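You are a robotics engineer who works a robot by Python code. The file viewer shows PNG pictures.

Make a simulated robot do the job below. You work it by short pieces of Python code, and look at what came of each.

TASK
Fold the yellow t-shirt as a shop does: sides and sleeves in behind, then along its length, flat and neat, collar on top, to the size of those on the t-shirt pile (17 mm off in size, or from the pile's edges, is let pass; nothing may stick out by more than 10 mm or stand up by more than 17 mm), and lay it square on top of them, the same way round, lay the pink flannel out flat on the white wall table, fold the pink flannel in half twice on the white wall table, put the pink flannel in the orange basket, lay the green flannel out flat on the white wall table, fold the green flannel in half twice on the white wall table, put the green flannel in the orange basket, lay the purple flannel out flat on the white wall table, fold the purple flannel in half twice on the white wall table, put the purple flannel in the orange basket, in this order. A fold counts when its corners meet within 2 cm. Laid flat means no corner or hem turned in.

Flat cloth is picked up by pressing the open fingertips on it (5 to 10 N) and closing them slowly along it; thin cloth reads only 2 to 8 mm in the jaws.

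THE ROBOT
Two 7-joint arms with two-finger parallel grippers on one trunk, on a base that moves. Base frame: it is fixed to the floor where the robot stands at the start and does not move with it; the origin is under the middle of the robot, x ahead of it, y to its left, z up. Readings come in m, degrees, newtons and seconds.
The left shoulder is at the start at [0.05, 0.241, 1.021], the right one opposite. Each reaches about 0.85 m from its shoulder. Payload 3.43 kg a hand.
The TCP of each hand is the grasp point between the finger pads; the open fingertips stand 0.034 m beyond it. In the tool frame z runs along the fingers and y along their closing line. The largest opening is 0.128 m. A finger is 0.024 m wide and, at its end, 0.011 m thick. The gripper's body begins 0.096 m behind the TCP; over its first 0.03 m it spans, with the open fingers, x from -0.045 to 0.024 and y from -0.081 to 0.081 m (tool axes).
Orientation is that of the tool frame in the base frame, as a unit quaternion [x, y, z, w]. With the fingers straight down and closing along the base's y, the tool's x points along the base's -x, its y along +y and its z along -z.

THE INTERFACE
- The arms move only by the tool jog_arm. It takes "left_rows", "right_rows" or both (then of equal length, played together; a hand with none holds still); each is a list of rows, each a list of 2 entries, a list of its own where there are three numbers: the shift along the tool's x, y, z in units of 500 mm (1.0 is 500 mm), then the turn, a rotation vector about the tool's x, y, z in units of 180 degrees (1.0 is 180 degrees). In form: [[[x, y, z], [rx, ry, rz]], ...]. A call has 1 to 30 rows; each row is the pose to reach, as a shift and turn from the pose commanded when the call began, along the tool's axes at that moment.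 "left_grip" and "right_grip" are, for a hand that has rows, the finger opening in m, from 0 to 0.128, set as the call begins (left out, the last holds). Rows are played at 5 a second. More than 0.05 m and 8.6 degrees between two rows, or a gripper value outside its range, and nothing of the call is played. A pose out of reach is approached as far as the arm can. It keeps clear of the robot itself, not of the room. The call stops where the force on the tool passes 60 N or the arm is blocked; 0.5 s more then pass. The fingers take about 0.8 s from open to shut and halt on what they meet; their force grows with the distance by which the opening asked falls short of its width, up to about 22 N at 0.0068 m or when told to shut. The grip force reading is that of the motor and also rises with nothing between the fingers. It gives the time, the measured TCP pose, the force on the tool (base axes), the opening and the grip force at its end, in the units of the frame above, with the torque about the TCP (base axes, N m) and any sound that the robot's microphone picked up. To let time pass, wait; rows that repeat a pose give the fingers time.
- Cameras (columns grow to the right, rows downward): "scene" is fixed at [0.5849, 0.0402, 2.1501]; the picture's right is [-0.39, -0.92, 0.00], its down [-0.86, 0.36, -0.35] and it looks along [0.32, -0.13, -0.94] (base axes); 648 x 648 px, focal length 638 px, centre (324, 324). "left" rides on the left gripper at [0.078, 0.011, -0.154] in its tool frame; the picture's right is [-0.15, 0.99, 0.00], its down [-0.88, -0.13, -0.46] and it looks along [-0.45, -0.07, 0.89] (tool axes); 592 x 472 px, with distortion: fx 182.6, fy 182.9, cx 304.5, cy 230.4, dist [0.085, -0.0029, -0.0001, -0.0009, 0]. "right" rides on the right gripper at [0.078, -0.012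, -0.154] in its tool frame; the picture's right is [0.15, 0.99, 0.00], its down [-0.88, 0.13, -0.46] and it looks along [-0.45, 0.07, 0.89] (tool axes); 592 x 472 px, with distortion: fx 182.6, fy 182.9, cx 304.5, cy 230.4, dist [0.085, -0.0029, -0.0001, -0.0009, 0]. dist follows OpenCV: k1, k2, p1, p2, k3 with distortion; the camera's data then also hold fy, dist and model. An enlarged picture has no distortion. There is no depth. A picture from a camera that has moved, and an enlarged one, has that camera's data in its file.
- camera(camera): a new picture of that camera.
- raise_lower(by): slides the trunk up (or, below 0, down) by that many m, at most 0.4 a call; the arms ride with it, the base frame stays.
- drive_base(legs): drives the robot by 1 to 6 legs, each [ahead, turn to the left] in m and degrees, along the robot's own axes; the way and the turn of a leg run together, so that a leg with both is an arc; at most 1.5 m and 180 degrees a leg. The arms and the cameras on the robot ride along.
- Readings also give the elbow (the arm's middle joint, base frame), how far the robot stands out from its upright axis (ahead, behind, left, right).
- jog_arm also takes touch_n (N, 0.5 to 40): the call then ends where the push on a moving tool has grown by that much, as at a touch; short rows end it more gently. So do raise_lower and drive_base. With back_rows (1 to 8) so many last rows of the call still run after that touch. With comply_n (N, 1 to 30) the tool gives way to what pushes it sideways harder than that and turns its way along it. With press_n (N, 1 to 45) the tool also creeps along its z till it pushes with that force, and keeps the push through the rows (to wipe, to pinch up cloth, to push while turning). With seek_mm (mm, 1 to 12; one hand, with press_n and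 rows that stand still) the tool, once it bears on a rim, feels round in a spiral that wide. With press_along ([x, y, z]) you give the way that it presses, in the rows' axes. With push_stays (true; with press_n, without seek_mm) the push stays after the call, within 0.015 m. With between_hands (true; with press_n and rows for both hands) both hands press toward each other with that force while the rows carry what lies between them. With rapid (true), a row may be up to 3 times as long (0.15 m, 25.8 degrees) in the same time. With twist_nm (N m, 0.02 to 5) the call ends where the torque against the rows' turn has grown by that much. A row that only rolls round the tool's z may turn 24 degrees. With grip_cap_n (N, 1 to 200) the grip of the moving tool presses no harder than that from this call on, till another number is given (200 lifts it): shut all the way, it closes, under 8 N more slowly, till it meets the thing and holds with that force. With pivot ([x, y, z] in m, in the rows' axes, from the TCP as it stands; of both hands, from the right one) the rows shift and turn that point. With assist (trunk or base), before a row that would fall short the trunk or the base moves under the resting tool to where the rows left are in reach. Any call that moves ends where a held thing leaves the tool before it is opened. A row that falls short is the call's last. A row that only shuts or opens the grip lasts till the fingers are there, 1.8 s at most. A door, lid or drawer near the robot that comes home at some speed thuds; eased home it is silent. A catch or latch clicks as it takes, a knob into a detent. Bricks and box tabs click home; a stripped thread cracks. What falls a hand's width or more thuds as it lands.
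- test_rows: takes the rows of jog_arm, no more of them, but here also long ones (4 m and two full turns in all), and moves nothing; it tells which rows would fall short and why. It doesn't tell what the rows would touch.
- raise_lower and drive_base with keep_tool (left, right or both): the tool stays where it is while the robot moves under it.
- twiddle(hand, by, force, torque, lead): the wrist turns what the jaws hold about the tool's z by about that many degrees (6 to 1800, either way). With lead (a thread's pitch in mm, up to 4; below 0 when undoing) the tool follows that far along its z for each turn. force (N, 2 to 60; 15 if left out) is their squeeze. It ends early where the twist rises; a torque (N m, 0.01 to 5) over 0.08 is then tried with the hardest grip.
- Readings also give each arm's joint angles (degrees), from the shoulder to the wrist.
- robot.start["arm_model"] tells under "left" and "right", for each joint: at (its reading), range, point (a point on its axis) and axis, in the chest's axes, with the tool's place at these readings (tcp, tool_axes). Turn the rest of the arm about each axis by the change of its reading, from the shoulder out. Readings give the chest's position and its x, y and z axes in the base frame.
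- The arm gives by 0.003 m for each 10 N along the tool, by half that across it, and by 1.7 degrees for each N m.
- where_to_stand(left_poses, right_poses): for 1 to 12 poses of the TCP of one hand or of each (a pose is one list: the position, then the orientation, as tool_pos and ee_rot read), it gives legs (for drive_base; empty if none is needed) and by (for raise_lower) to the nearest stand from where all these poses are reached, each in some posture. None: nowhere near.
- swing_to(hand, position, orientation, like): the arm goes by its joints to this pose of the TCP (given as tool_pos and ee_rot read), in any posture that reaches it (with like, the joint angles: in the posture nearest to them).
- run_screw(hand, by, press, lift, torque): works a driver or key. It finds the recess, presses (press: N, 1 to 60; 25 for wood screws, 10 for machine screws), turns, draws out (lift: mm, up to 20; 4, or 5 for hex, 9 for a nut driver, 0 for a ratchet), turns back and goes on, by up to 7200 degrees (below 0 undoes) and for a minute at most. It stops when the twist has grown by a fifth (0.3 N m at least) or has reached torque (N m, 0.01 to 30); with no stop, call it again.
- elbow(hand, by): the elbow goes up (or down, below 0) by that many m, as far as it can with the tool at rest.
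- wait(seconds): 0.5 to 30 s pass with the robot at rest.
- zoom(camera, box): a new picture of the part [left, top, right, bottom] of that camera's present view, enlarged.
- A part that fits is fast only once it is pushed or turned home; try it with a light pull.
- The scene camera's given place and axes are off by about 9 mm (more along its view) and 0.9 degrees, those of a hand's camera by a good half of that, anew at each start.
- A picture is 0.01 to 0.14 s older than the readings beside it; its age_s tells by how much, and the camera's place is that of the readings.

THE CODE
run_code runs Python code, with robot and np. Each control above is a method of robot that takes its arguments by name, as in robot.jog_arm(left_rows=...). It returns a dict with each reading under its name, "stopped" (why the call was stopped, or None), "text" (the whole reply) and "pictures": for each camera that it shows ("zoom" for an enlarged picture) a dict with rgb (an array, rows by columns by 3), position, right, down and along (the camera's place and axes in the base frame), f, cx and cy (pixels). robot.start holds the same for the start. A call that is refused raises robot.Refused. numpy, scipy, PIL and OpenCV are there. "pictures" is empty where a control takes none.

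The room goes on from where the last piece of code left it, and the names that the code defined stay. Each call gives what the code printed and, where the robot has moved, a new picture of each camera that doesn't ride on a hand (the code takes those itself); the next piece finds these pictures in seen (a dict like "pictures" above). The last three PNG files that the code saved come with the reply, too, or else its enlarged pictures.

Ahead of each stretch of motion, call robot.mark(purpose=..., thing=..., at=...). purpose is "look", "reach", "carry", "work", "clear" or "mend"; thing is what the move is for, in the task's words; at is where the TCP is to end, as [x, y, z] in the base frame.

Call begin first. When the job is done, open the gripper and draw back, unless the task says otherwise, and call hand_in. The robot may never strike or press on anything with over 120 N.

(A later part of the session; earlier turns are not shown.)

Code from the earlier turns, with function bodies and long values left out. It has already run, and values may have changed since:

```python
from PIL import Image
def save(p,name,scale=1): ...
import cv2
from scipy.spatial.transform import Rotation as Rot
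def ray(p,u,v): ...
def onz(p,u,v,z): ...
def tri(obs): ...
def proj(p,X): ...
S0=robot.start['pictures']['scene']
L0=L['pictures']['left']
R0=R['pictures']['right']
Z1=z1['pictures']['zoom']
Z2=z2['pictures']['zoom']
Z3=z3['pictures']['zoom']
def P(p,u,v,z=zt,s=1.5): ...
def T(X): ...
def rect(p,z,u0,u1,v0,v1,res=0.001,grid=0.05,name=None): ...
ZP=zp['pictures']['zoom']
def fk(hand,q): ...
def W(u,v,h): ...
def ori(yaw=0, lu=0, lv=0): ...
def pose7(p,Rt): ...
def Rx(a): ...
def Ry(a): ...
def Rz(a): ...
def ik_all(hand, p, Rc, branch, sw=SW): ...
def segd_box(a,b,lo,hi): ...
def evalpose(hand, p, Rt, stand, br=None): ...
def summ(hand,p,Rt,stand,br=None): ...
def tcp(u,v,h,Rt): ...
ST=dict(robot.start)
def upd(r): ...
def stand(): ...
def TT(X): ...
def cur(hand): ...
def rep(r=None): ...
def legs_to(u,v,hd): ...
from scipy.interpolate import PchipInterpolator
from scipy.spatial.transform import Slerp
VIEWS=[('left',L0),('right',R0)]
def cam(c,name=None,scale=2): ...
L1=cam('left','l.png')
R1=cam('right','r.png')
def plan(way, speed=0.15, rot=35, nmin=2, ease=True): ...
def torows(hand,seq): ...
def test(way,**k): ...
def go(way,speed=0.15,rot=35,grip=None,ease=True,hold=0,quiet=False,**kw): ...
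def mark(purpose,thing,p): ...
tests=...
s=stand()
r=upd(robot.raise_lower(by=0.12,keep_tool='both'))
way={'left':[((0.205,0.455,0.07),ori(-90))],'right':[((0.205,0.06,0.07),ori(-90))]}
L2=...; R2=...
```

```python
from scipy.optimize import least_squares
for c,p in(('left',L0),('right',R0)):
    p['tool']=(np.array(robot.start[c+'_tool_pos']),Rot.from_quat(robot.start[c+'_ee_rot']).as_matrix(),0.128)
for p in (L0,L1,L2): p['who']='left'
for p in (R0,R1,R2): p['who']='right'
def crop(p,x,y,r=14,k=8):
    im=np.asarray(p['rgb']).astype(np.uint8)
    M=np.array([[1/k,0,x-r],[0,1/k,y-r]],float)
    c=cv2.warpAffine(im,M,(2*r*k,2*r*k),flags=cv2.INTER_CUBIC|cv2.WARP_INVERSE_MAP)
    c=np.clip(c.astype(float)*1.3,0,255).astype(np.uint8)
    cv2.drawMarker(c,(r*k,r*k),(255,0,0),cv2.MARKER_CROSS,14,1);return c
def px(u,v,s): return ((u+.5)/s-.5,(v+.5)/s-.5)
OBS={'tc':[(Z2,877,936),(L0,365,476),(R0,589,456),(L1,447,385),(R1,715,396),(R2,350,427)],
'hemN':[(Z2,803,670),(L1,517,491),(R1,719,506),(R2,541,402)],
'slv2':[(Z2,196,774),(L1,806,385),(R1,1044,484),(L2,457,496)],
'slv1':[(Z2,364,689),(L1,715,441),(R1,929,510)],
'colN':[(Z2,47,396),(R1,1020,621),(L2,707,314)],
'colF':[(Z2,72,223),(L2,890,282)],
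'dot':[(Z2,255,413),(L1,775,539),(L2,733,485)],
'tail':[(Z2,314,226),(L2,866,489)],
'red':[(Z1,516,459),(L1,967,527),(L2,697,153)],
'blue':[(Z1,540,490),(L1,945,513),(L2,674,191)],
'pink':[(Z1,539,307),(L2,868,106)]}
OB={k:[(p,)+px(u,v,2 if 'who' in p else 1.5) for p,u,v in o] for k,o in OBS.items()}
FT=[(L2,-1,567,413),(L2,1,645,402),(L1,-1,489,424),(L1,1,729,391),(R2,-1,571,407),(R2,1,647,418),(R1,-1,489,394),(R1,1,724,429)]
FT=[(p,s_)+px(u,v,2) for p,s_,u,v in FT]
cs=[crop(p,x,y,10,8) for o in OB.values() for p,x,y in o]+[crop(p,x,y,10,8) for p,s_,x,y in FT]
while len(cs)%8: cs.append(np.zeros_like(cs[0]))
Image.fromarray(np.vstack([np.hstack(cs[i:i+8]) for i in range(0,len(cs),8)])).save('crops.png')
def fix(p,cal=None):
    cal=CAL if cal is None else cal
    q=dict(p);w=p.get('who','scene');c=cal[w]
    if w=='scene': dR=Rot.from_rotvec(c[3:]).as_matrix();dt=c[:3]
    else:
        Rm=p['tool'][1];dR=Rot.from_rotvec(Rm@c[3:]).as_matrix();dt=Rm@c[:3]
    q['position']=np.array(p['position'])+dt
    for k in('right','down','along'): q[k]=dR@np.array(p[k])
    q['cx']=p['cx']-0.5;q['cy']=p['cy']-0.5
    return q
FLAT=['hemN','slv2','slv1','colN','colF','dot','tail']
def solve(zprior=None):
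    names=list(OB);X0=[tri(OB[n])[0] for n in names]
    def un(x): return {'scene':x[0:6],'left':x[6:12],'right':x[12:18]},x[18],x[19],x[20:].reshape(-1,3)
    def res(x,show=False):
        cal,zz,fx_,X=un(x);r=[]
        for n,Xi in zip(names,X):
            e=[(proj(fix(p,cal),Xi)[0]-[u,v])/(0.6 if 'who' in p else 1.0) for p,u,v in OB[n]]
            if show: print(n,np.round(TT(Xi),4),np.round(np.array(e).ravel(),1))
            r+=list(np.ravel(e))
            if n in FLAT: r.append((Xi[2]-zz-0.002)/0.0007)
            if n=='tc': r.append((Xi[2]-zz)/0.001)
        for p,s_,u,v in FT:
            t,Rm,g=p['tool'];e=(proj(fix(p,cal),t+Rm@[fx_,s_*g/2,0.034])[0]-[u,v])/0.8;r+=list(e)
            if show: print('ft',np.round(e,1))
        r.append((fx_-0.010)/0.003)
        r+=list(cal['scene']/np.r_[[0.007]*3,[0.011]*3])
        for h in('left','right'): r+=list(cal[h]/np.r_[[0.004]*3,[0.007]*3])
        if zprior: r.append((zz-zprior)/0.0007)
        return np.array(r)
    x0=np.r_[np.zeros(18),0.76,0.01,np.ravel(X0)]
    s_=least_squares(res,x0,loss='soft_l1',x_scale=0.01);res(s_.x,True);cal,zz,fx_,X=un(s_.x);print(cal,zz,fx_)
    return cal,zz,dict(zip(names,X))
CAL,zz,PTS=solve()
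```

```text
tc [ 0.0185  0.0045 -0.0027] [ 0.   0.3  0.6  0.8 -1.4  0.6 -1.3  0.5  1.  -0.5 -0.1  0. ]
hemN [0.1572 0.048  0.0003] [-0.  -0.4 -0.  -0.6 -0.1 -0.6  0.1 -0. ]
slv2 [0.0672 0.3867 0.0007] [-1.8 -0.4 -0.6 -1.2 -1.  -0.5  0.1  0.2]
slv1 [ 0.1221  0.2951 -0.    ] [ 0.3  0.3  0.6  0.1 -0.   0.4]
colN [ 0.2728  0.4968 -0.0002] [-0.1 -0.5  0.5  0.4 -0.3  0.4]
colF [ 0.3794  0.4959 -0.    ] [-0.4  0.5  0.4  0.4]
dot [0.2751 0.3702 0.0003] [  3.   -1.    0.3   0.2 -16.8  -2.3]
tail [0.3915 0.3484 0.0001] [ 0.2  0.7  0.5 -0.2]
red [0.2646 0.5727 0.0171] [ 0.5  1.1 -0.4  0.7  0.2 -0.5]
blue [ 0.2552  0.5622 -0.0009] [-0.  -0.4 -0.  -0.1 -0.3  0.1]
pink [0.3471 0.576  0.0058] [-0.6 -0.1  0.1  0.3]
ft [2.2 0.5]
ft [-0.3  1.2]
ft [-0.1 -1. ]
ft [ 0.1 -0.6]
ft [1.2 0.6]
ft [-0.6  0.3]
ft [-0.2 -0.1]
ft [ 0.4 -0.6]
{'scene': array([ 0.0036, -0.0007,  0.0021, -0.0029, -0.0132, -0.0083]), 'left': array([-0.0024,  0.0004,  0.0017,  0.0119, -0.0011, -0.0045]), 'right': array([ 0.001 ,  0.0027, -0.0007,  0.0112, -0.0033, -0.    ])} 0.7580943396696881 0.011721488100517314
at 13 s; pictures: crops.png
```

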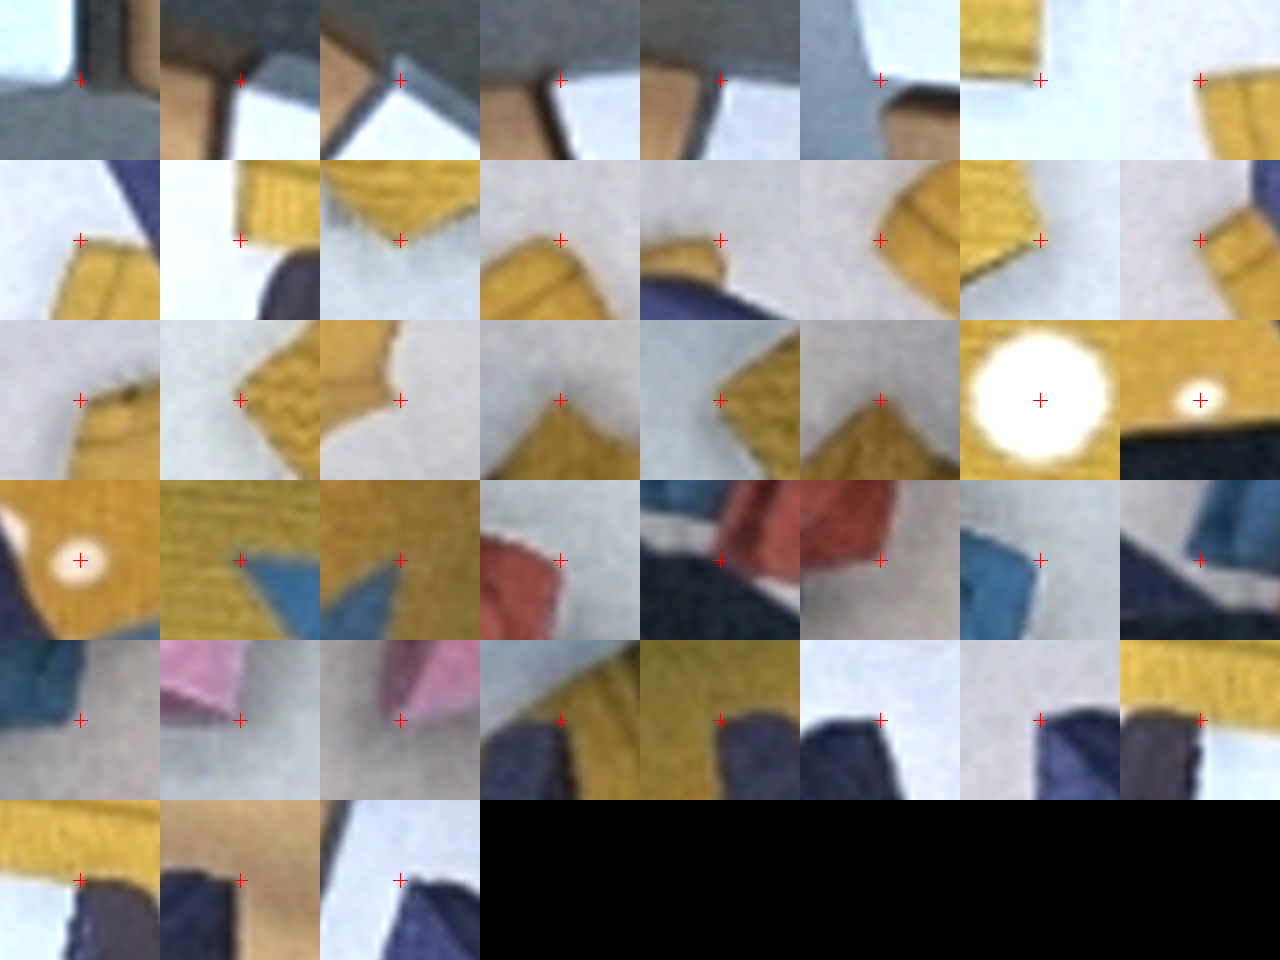

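```python
OB['dot']=OB['dot'][:2]
CAL,zz,PTS=solve()
zt=zz
a=onz(fix(Z2),*px(876,936,1.5),zt);b=onz(fix(Z1),*px(30,924,1.5),zt)
A=a.copy();ev=(b-a)/np.linalg.norm(b-a);eu=np.array([ev[1],-ev[0],0]);RT=np.stack([eu,ev,[0,0,1]],1);TH=np.degrees(np.arctan2(eu[1],eu[0]))
print(A,np.linalg.norm(b-a),TH)
def Q(p,u,v,h=0.002,s=1): return TT(onz(fix(p),*px(u,v,s),zt+h))
for n,(p,u,v,s_) in dict(hemN=(R2,541,402,2),hemF=(R2,987,466,2),hemNs=(Z2,803,670,1.5),hemFs=(Z2,815,172,1.5),pit=(Z2,346,623,1.5),pitF=(L2,998,516,2),slv1=(Z2,364,689,1.5),slv2=(Z2,196,774,1.5),sh=(Z2,98,550,1.5),colN=(Z2,47,396,1.5),colF=(Z2,72,223,1.5),neckN=(Z2,63,414,1.5),tb=(R2,1135,541,2)).items():
    print(n,Q(p,u,v,0.002,s_))
print('shelf',[Q(Z3,u,v,0.342,1.5) for u,v in((49,566),(159,133))],Q(S0,534,359,0.342))
rep()
rect(fix(L2),zt+0.002,0.0,0.62,0.25,0.7,0.0006,grid=0.02,name='a.png')
rect(fix(ZP),zt+0.025,0.0,0.3,0.5,0.8,0.0003,grid=0.02,name='pile.png')
zl=robot.zoom(camera='left',box=[100,0,400,200])['pictures']['zoom'];save(zl,'zl.png',1.5)
```

```text
tc [ 0.0183  0.0046 -0.0032] [ 0.1  0.3  0.7  0.7 -1.3  0.6 -1.2  0.5  1.  -0.5 -0.1  0. ]
hemN [ 0.1572  0.0481 -0.0003] [-0.  -0.5 -0.1 -0.7 -0.1 -0.6  0.1 -0. ]
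slv2 [0.067  0.3869 0.0004] [-1.6 -0.4 -0.9 -1.  -1.  -0.5 -0.  -0. ]
slv1 [ 0.122   0.2954 -0.0006] [0.3 0.3 0.6 0.1 0.  0.3]
colN [ 0.2729  0.4972 -0.0008] [ 0.  -0.6  0.5  0.5 -0.4  0.3]
colF [ 0.3797  0.4963 -0.0006] [-0.4  0.2  0.2  0.3]
dot [ 0.2742  0.3727 -0.0005] [ 0.6 -0.2  1.4 -0.5]
tail [ 0.3919  0.3487 -0.0004] [ 0.4  0.4  0.3 -0.4]
red [0.2645 0.5731 0.0174] [ 0.5  1.1 -0.5  1.1  0.1 -0.6]
blue [ 0.2551  0.5626 -0.0008] [-0.  -0.4 -0.2  0.2 -0.5 -0. ]
pink [0.3469 0.5764 0.0063] [-0.6 -0.1  0.1  0.3]
ft [2.2 0.4]
ft [-0.4  1.2]
ft [-0.  -1.1]
ft [ 0.  -0.5]
ft [1.2 0.6]
ft [-0.6  0.3]
ft [-0.3 -0.1]
ft [ 0.4 -0.6]
{'scene': array([ 0.0031, -0.0004,  0.0027, -0.0029, -0.0135, -0.0083]), 'left': array([-0.0022,  0.0002,  0.0016,  0.0114, -0.0009, -0.0055]), 'right': array([ 0.0012,  0.0027, -0.0006,  0.0113, -0.0031,  0.0001])} 0.7575356981229325 0.01197357626014223
[ 0.4795 -0.2673  0.7575] 0.76751466976884 -29.20015256890703
hemN [0.1383 0.0437 0.002 ]
hemF [0.4709 0.045  0.002 ]
hemNs [0.138  0.0439 0.002 ]
hemFs [0.4376 0.0445 0.002 ]
pit [0.1367 0.3049 0.002 ]
pitF [0.4677 0.3093 0.002 ]
slv1 [0.1012 0.2912 0.002 ]
slv2 [0.0452 0.3806 0.002 ]
sh [0.1629 0.4518 0.002 ]
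colN [0.2496 0.4939 0.002 ]
colF [0.3573 0.4937 0.002 ]
neckN [0.2399 0.4829 0.002 ]
tb [0.6048 0.0013 0.002 ]
shelf [array([0.3225, 0.7716, 0.342 ]), array([0.6236, 0.7715, 0.342 ])] [ 0.3232 -0.0023  0.342 ]
stand [-0.384  0.131  0.5    1.142] out [0.64, 0.28, 0.49, 0.36]
left tip [0.1823 0.4521 0.0728] z [ 0.  0. -1.] x [-0.  1.  0.] gap 0.0398 gf 0.0 F [0.1 2.6 2.1] el [-0.1   0.57  0.35] q [ 82  42 -84  69  84 -88 -64]
right tip [0.1862 0.0569 0.0728] z [-0. -0. -1.] x [-0.01  1.   -0.  ] gap 0.0401 gf 0.1 F [-0.9  1.4  0.4] el [-0.02 -0.16  0.37] q [ 87  13 -94  61 -90  85 -41]
at 13 s; pictures: a.png, pile.png, zl.png
```

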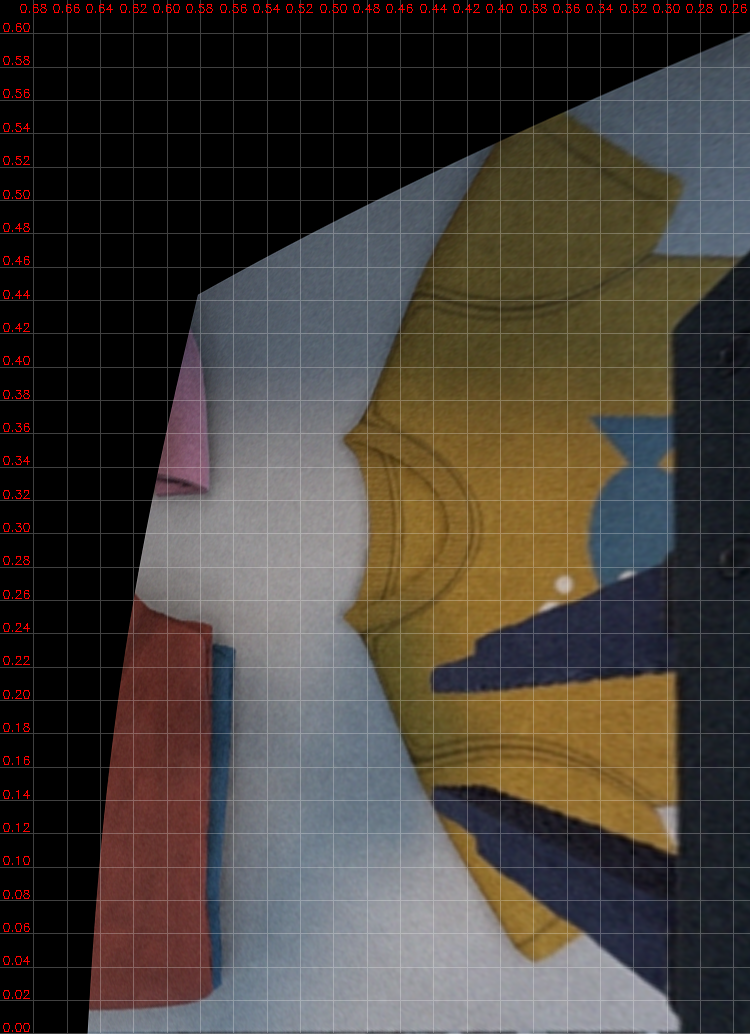

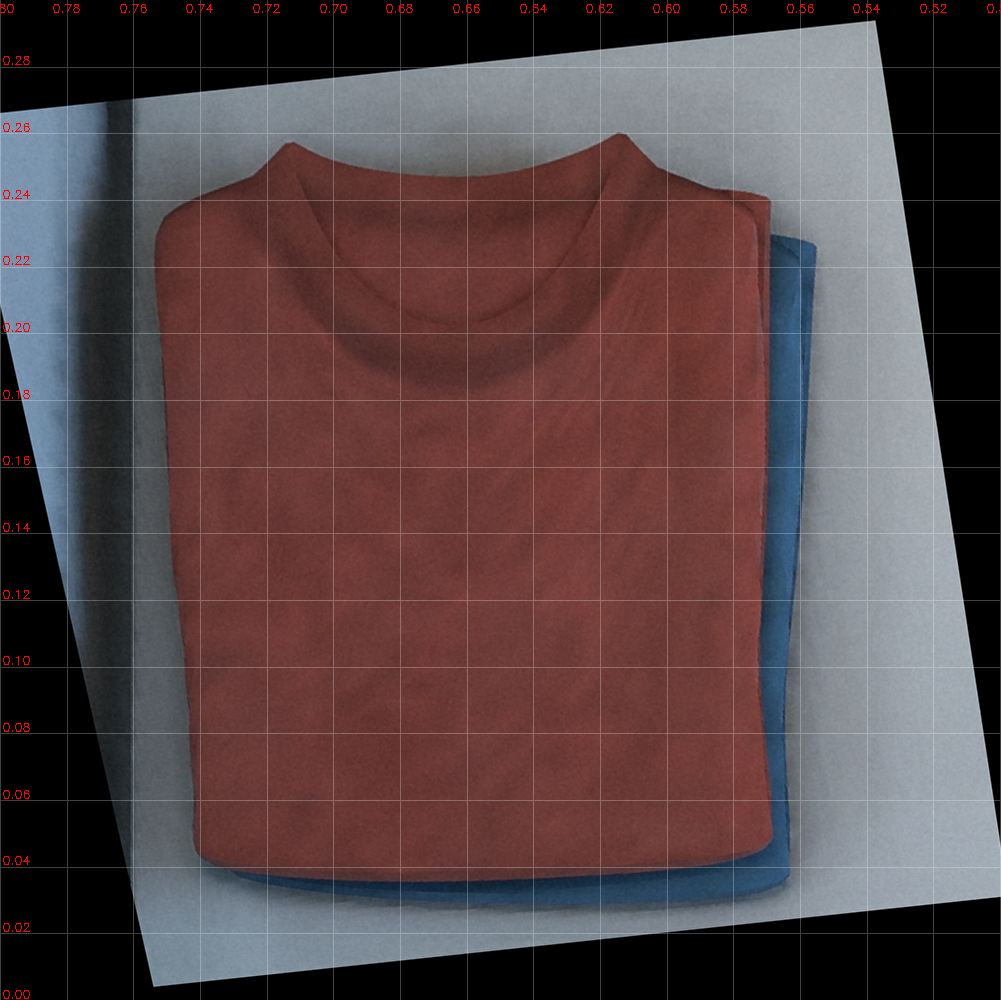

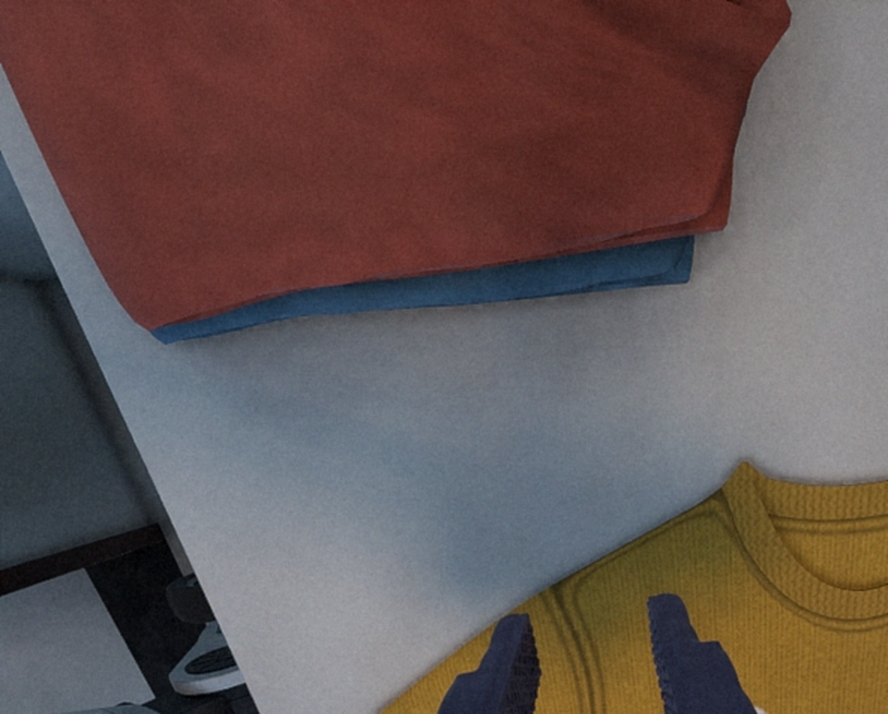

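```python
def still(hands,n): return {h+'_rows':[[[0,0,0],[0,0,0]]]*n for h in hands}
go({'left':[((0.2145,0.457,0.03),ori(-90)),((0.2145,0.457,0.008),ori(-90))],'right':[((0.2145,0.060,0.03),ori(-90)),((0.2145,0.060,0.008),ori(-90))]},speed=[0.12,0.06])
r=upd(robot.jog_arm(**still(['left','right'],6),press_n=7));rep(r);print(r['text'][-400:])
L3=cam('left','l.png');R3=cam('right','r.png')
```

```text
stopped: None t 14.5 {"left joints allow a turn about the tool's z of": [100.0, -240.0], "right joints allow a turn about the tool's z of": [220.0, -120.0], 'stops so far': 1}
stand [-0.384  0.131  0.5    1.142] out [0.67, 0.28, 0.45, 0.32]
left tip [0.2148 0.4566 0.0082] z [ 0.  0. -1.] x [-0.01  1.    0.  ] gap 0.0398 gf 0.2 F [1.4 3.  3.1] el [-0.07  0.53  0.32] q [ 77  33 -84  51  82 -82 -72]
right tip [0.2143 0.0592 0.0087] z [ 0.  0. -1.] x [-0.  1.  0.] gap 0.0401 gf 0.1 F [-0.4  2.3  1. ] el [-0.02 -0.12  0.33] q [ 81   5 -95  44 -92  79 -50]
stopped: None t 16.0 {'left_mean force': [2.74, 1.34, 4.11], 'right_mean force': [-0.21, 1.41, 4.31], "left joints allow a turn about the tool's z of": [100.0, -240.0], "right joints allow a turn about the tool's z of": [220.0, -120.0], 'stops so far': 1}
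stand [-0.384  0.131  0.5    1.143] out [0.67, 0.28, 0.45, 0.31]
left tip [0.2147 0.4571 0.005 ] z [ 0.01  0.   -1.  ] x [-0.01  1.    0.  ] gap 0.0398 gf 0.1 F [2.4 2.8 5.9] el [-0.07  0.53  0.32] q [ 76  33 -84  51  82 -81 -72]
right tip [0.2143 0.0596 0.0053] z [ 0. -0. -1.] x [-0.  1. -0.] gap 0.0401 gf 0.0 F [-0.5  0.5  5.1] el [-0.02 -0.11  0.33] q [ 81   5 -95  43 -92  79 -50]
ft joints allow a turn about the tool's z of: [100.0, -240.0]
right joints allow a turn about the tool's z of: [220.0, -120.0]
trunk travel left (down, up): [-0.312, 0.089]
robot x, y, heading: [0.208, 0.0348, -28.7]
stands out: [0.67, 0.28, 0.45, 0.31]
chest position: [0.2075, 0.0335, 1.1426]
chest axes: [[0.8789, -0.4769, 0.0007], [0.4769, 0.8789, 0.0002], [-0.0007, 0.0002, 1.0]]
stops so far: 1
at 16 s; pictures: scene, l.png, r.png
```

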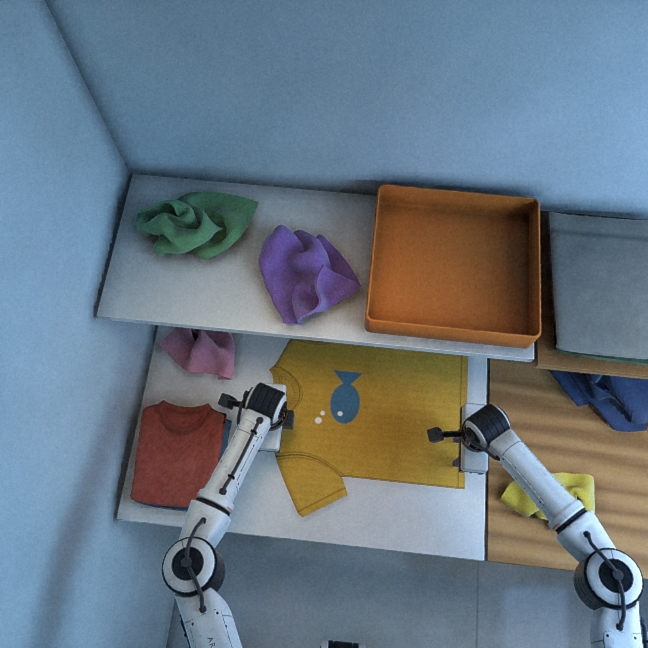

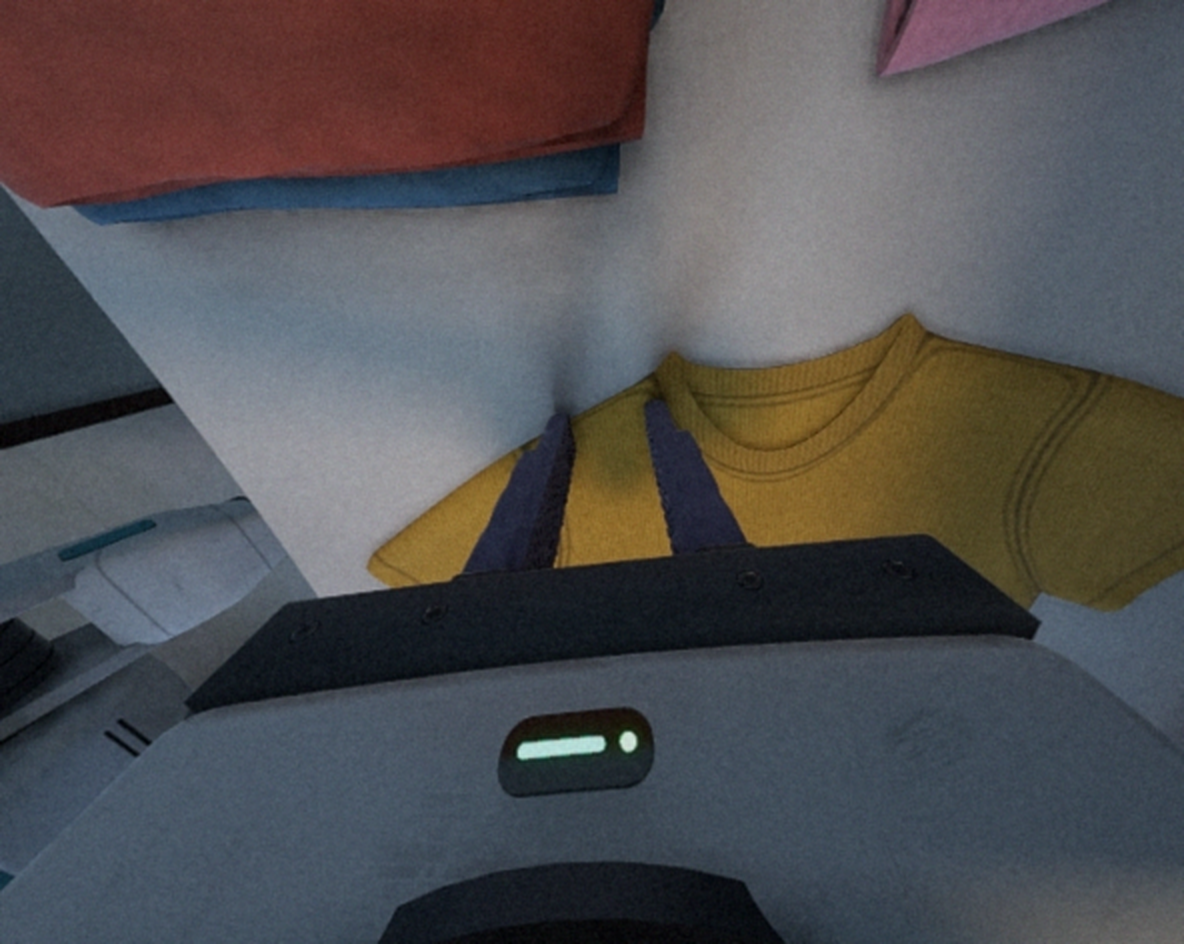

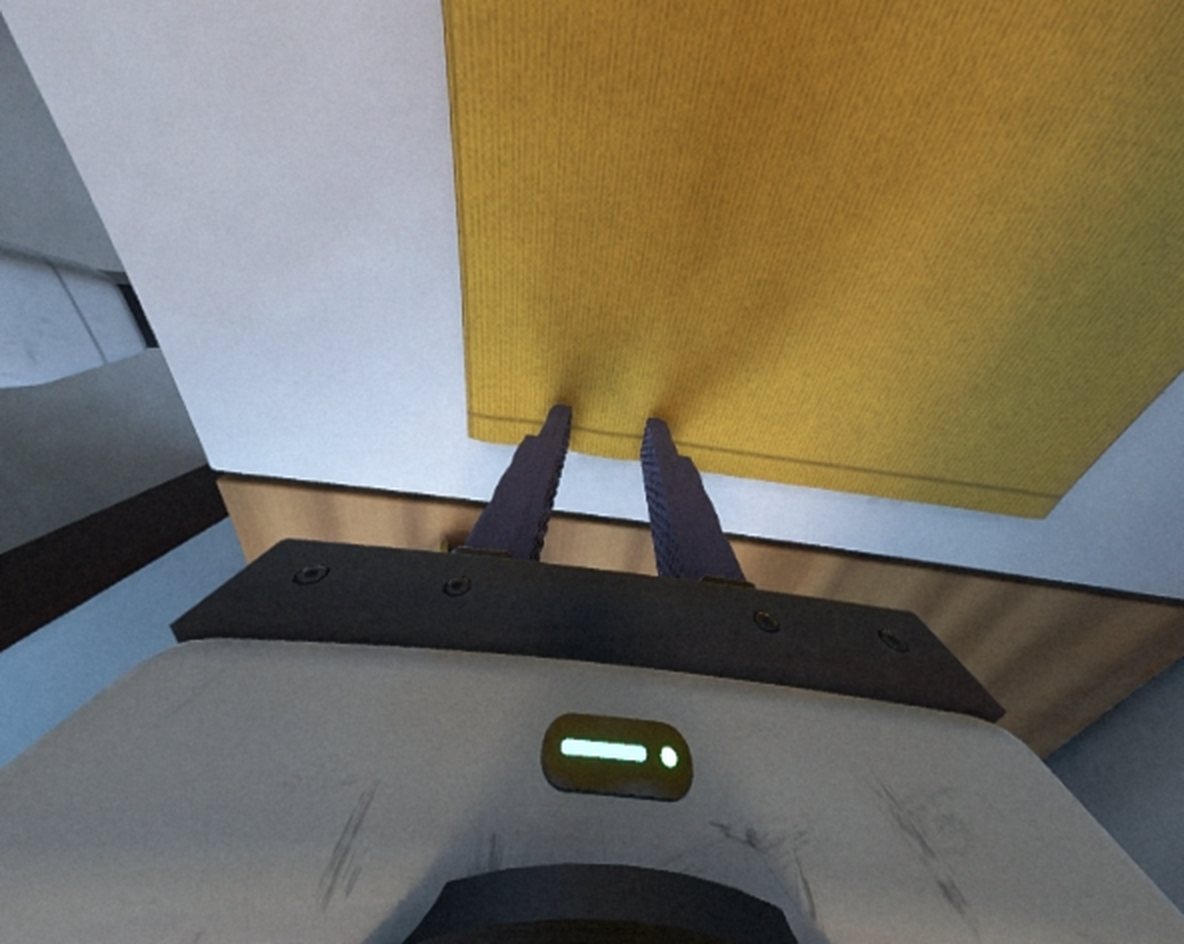

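```python
r=upd(robot.jog_arm(**still(['left','right'],4),press_n=8));rep(r)
r=upd(robot.jog_arm(**still(['left','right'],8),press_n=8,left_grip=0.0,right_grip=0.0,grip_cap_n=25));rep(r)
def hz(c,name,box=(205,130,405,290),k=1.3):
    p=robot.zoom(camera=c,box=list(box))['pictures']['zoom'];p['who']=c;p['tool']=(np.array(ST[c+'_tool_pos']),Rot.from_quat(ST[c+'_ee_rot']).as_matrix(),ST[c+'_finger_gap'])
    if name: save(p,name,k)
    return p
def both(name='h.png',box=(180,110,430,300),gain=1.3):
    a=hz('left',None,box);b=hz('right',None,box)
    im=np.hstack([a['rgb'],b['rgb']]).astype(float)*gain;Image.fromarray(np.clip(im,0,255).astype(np.uint8)).save(name);return a,b
both();
```

```text
stopped: None t 16.9 {'left_mean force': [3.7, 0.92, 6.6], 'right_mean force': [-0.61, 1.21, 6.94], "left joints allow a turn about the tool's z of": [100.0, -240.0], "right joints allow a turn about the tool's z of": [220.0, -120.0], 'stops so far': 1}
stand [-0.384  0.131  0.5    1.143] out [0.67, 0.28, 0.45, 0.31]
left tip [0.2147 0.4571 0.0047] z [ 0.01  0.   -1.  ] x [-0.01  1.    0.  ] gap 0.0398 gf 0.0 F [2.8 2.5 9.4] el [-0.07  0.53  0.32] q [ 76  33 -84  51  82 -81 -72]
right tip [0.2143 0.0596 0.0051] z [ 0. -0. -1.] x [-0.  1. -0.] gap 0.0401 gf 0.0 F [-1.   1.   6.6] el [-0.02 -0.11  0.33] q [ 81   5 -95  43 -92  79 -50]
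stopped: None t 23.5 {'left_mean force': [1.6, 0.68, 8.34], 'right_mean force': [0.23, 2.86, 7.92], "left joints allow a turn about the tool's z of": [100.0, -240.0], "right joints allow a turn about the tool's z of": [220.0, -120.0], 'stops so far': 1}
stand [-0.384  0.131  0.5    1.143] out [0.67, 0.28, 0.45, 0.32]
left tip [0.2151 0.4564 0.005 ] z [ 0.01 -0.   -1.  ] x [-0.  1. -0.] gap 0.0038 gf 21.9 F [1.5 2.2 7.9] el [-0.07  0.53  0.32] q [ 76  33 -84  51  82 -81 -73]
right tip [0.2143 0.0608 0.005 ] z [ 0.01  0.01 -1.  ] x [0.   1.   0.01] gap 0.0045 gf 6.4 F [-1.3  2.5  8.5] el [-0.02 -0.11  0.33] q [ 80   5 -95  44 -92  79 -50]
at 24 s; pictures: scene, h.png
```

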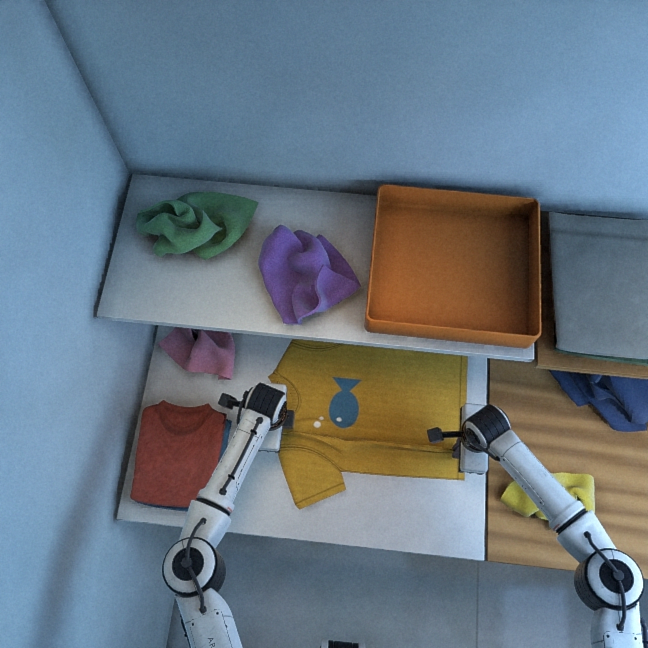

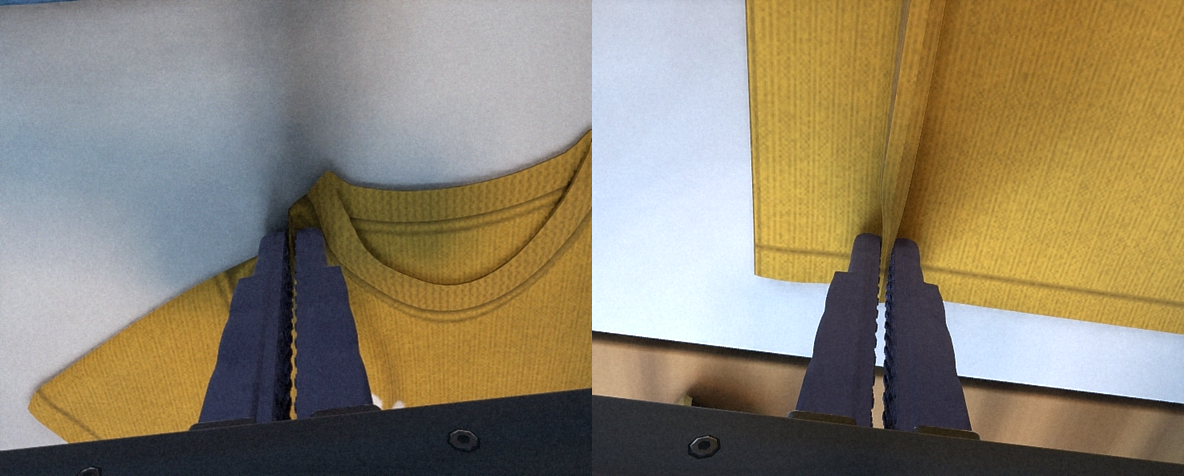

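```python
mark('work','yellow t-shirt',(-0.02,0.457,0.37))
vl,vr=0.458,0.058
way={'left':[((0.205,vl,0.05),ori(-90)),((0.12,vl,0.2),ori(-90,-12,4)),((-0.02,vl,0.365),ori(-90,-28,8))],
     'right':[((0.205,vr,0.05),ori(-90)),((0.12,vr,0.2),ori(-90,-12,-4)),((-0.02,vr,0.365),ori(-90,-28,-8))]}
if test(way):
    go({h:w[:1] for h,w in way.items()},speed=0.06,grip={'left':0,'right':0},grip_cap_n=200)
    if min(ST['left_finger_gap'],ST['right_finger_gap'])>0.001:
        go({h:w[1:] for h,w in way.items()},speed=0.12)
    cam('left','l.png');cam('right','r.png')
```

```text
17 rows; every row is in reach
stopped: None t 25.2 {"left joints allow a turn about the tool's z of": [100.0, -240.0], "right joints allow a turn about the tool's z of": [220.0, -120.0], 'stops so far': 1}
stand [-0.384  0.131  0.5    1.142] out [0.66, 0.28, 0.47, 0.33]
left tip [0.2049 0.4583 0.0476] z [-0.01  0.01 -1.  ] x [0.   1.   0.01] gap 0.0038 gf 22.5 F [2.5 2.1 1.3] el [-0.08  0.54  0.34] q [ 79  36 -82  58  82 -87 -70]
right tip [0.2054 0.0578 0.046 ] z [-0. -0. -1.] x [ 0.  1. -0.] gap 0.0043 gf 6.1 F [-1.7  3.3 -0.6] el [-0.02 -0.13  0.35] q [ 85   9 -94  52 -91  83 -46]
stopped: None t 29.7 {"left joints allow a turn about the tool's z of": [120.0, -210.0], "right joints allow a turn about the tool's z of": [170.0, -180.0], 'stops so far': 1}
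stand [-0.384  0.131  0.5    1.14 ] out [0.38, 0.28, 0.61, 0.47]
left tip [-0.0199  0.4586  0.3644] z [ 0.46 -0.14 -0.88] x [ 0.06  0.99 -0.12] gap 0.0036 gf 21.8 F [ 2.4  1.3 -1.1] el [-0.29  0.68  0.41] q [ 104   82  -54  125  108 -104  -44]
right tip [-0.0195  0.0572  0.3652] z [ 0.46  0.14 -0.88] x [-0.06  0.99  0.12] gap 0.0043 gf 6.1 F [-1.8  4.6  0.2] el [-0.1  -0.27  0.52] q [121  35 -71 125 -76  98   4]
at 32 s; pictures: scene, l.png, r.png
```

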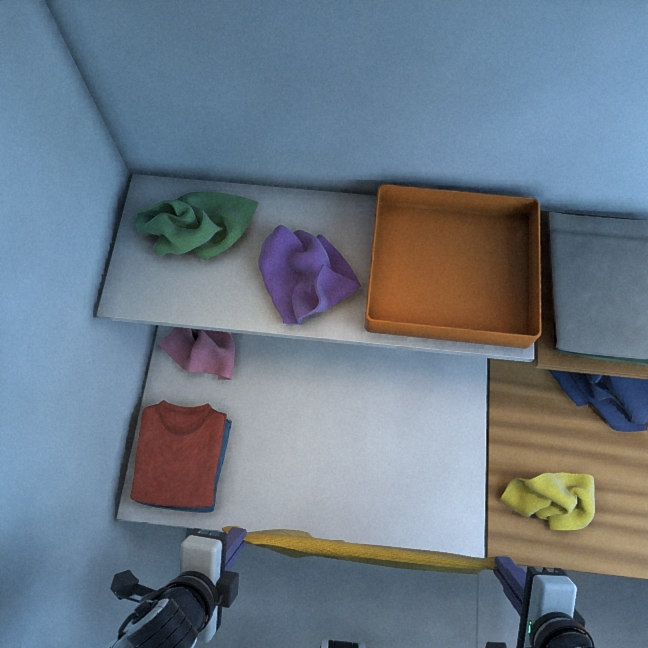

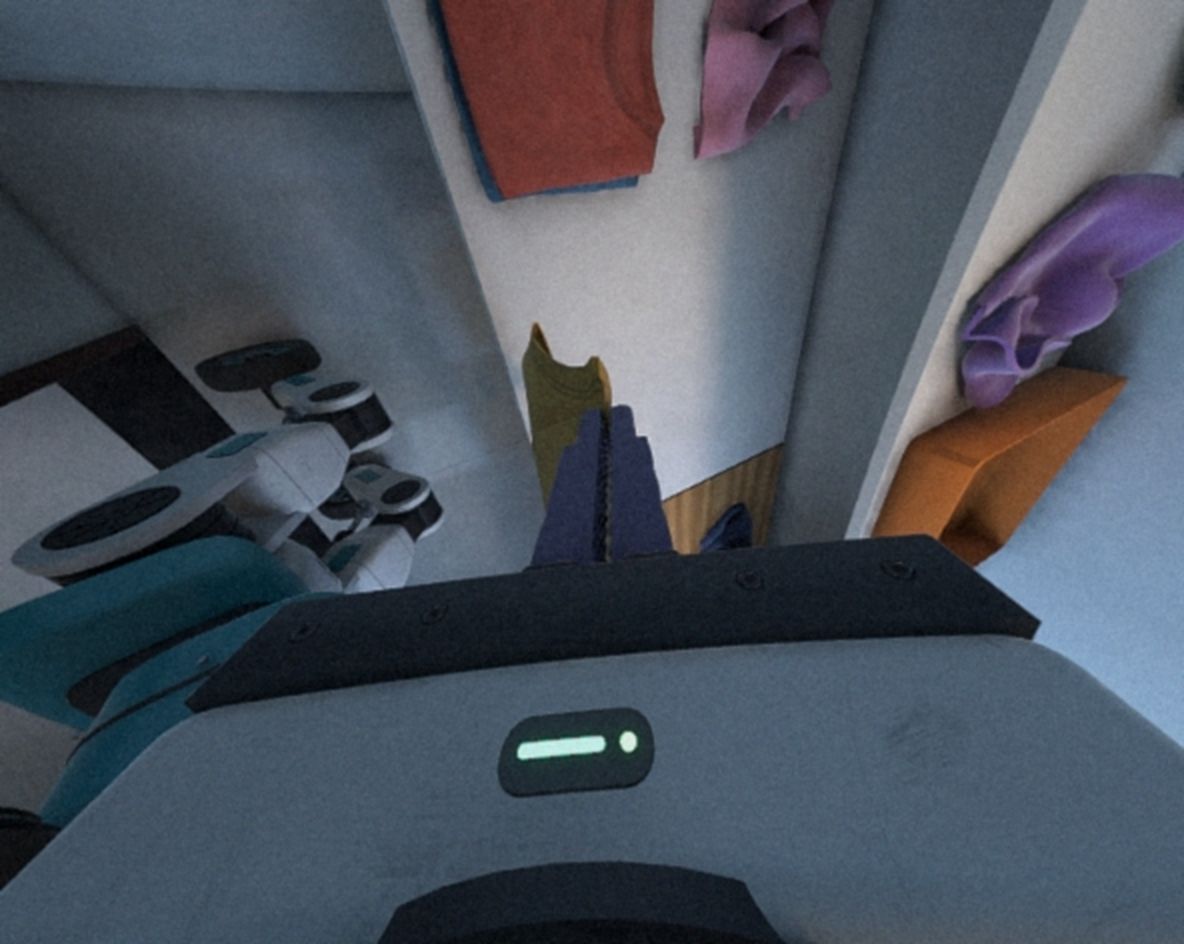

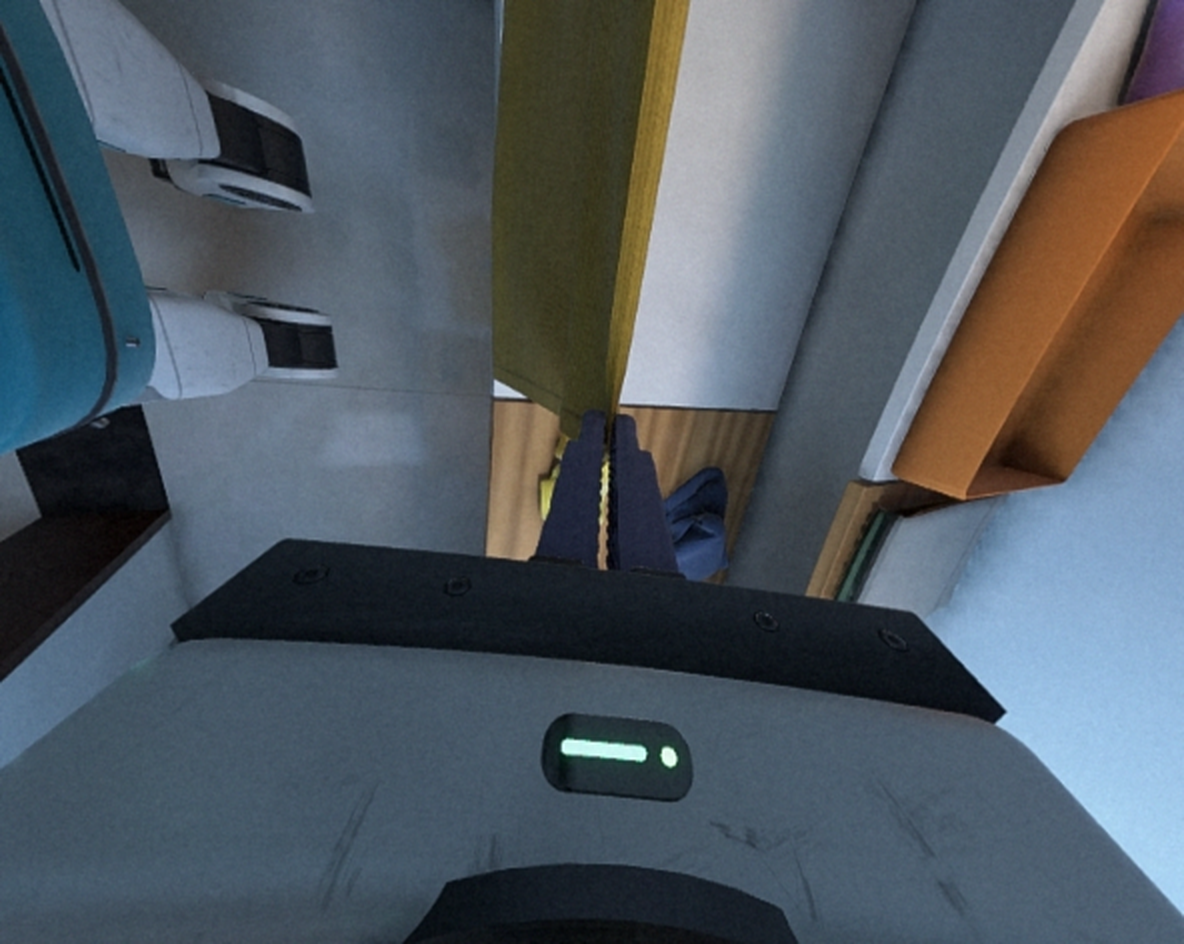

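```python
R4=VIEWS[-1][1];R4['who']='right';L4=VIEWS[-2][1];L4['who']='left'
X,e=tri([(fix(R4),)+px(890,476,2),(fix(S0),534,358)]);print(TT(X),e)
o,d=ray(fix(R4),*px(861,476,2));print('under',TT(o+d*((TT(X)[0]-TT(o)[0])/(d@eu))))
mark('work','yellow t-shirt',(0.335,0.458,0.01))
way={'left':[((-0.025,vl,0.24),ori(-90,-14,8)),((0.02,vl,0.12),ori(-90,0,12)),((0.11,vl,0.05),ori(-90,0,15))],
     'right':[((-0.025,vr,0.24),ori(-90,-14,-8)),((0.02,vr,0.12),ori(-90,0,-12)),((0.11,vr,0.05),ori(-90,0,-15))]}
if test(way):
    go(way,speed=0.10)
    cam('left','l.png');cam('right','r.png')
```

```text
[0.3179 0.0076 0.3621] [0.0036, 0.0036]
under [0.3179 0.0011 0.3378]
15 rows; every row is in reach
stopped: None t 36.4 {"left joints allow a turn about the tool's z of": [100.0, -240.0], "right joints allow a turn about the tool's z of": [200.0, -140.0], 'stops so far': 1}
stand [-0.384  0.131  0.5    1.141] out [0.56, 0.28, 0.56, 0.45]
left tip [0.1114 0.4563 0.05  ] z [ 0.01 -0.26 -0.97] x [ 0.01  0.97 -0.26] gap 0.0036 gf 22.2 F [1.1 2.2 2.3] el [-0.17  0.63  0.34] q [ 74  59 -80  85  96 -79 -68]
right tip [0.1103 0.0587 0.05  ] z [ 0.    0.26 -0.97] x [-0.01  0.97  0.26] gap 0.0043 gf 6.2 F [-1.2  1.7 -0.6] el [-0.06 -0.26  0.34] q [ 81  33 -90  91 -90  72 -33]
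at 37 s; pictures: scene, l.png, r.png
```

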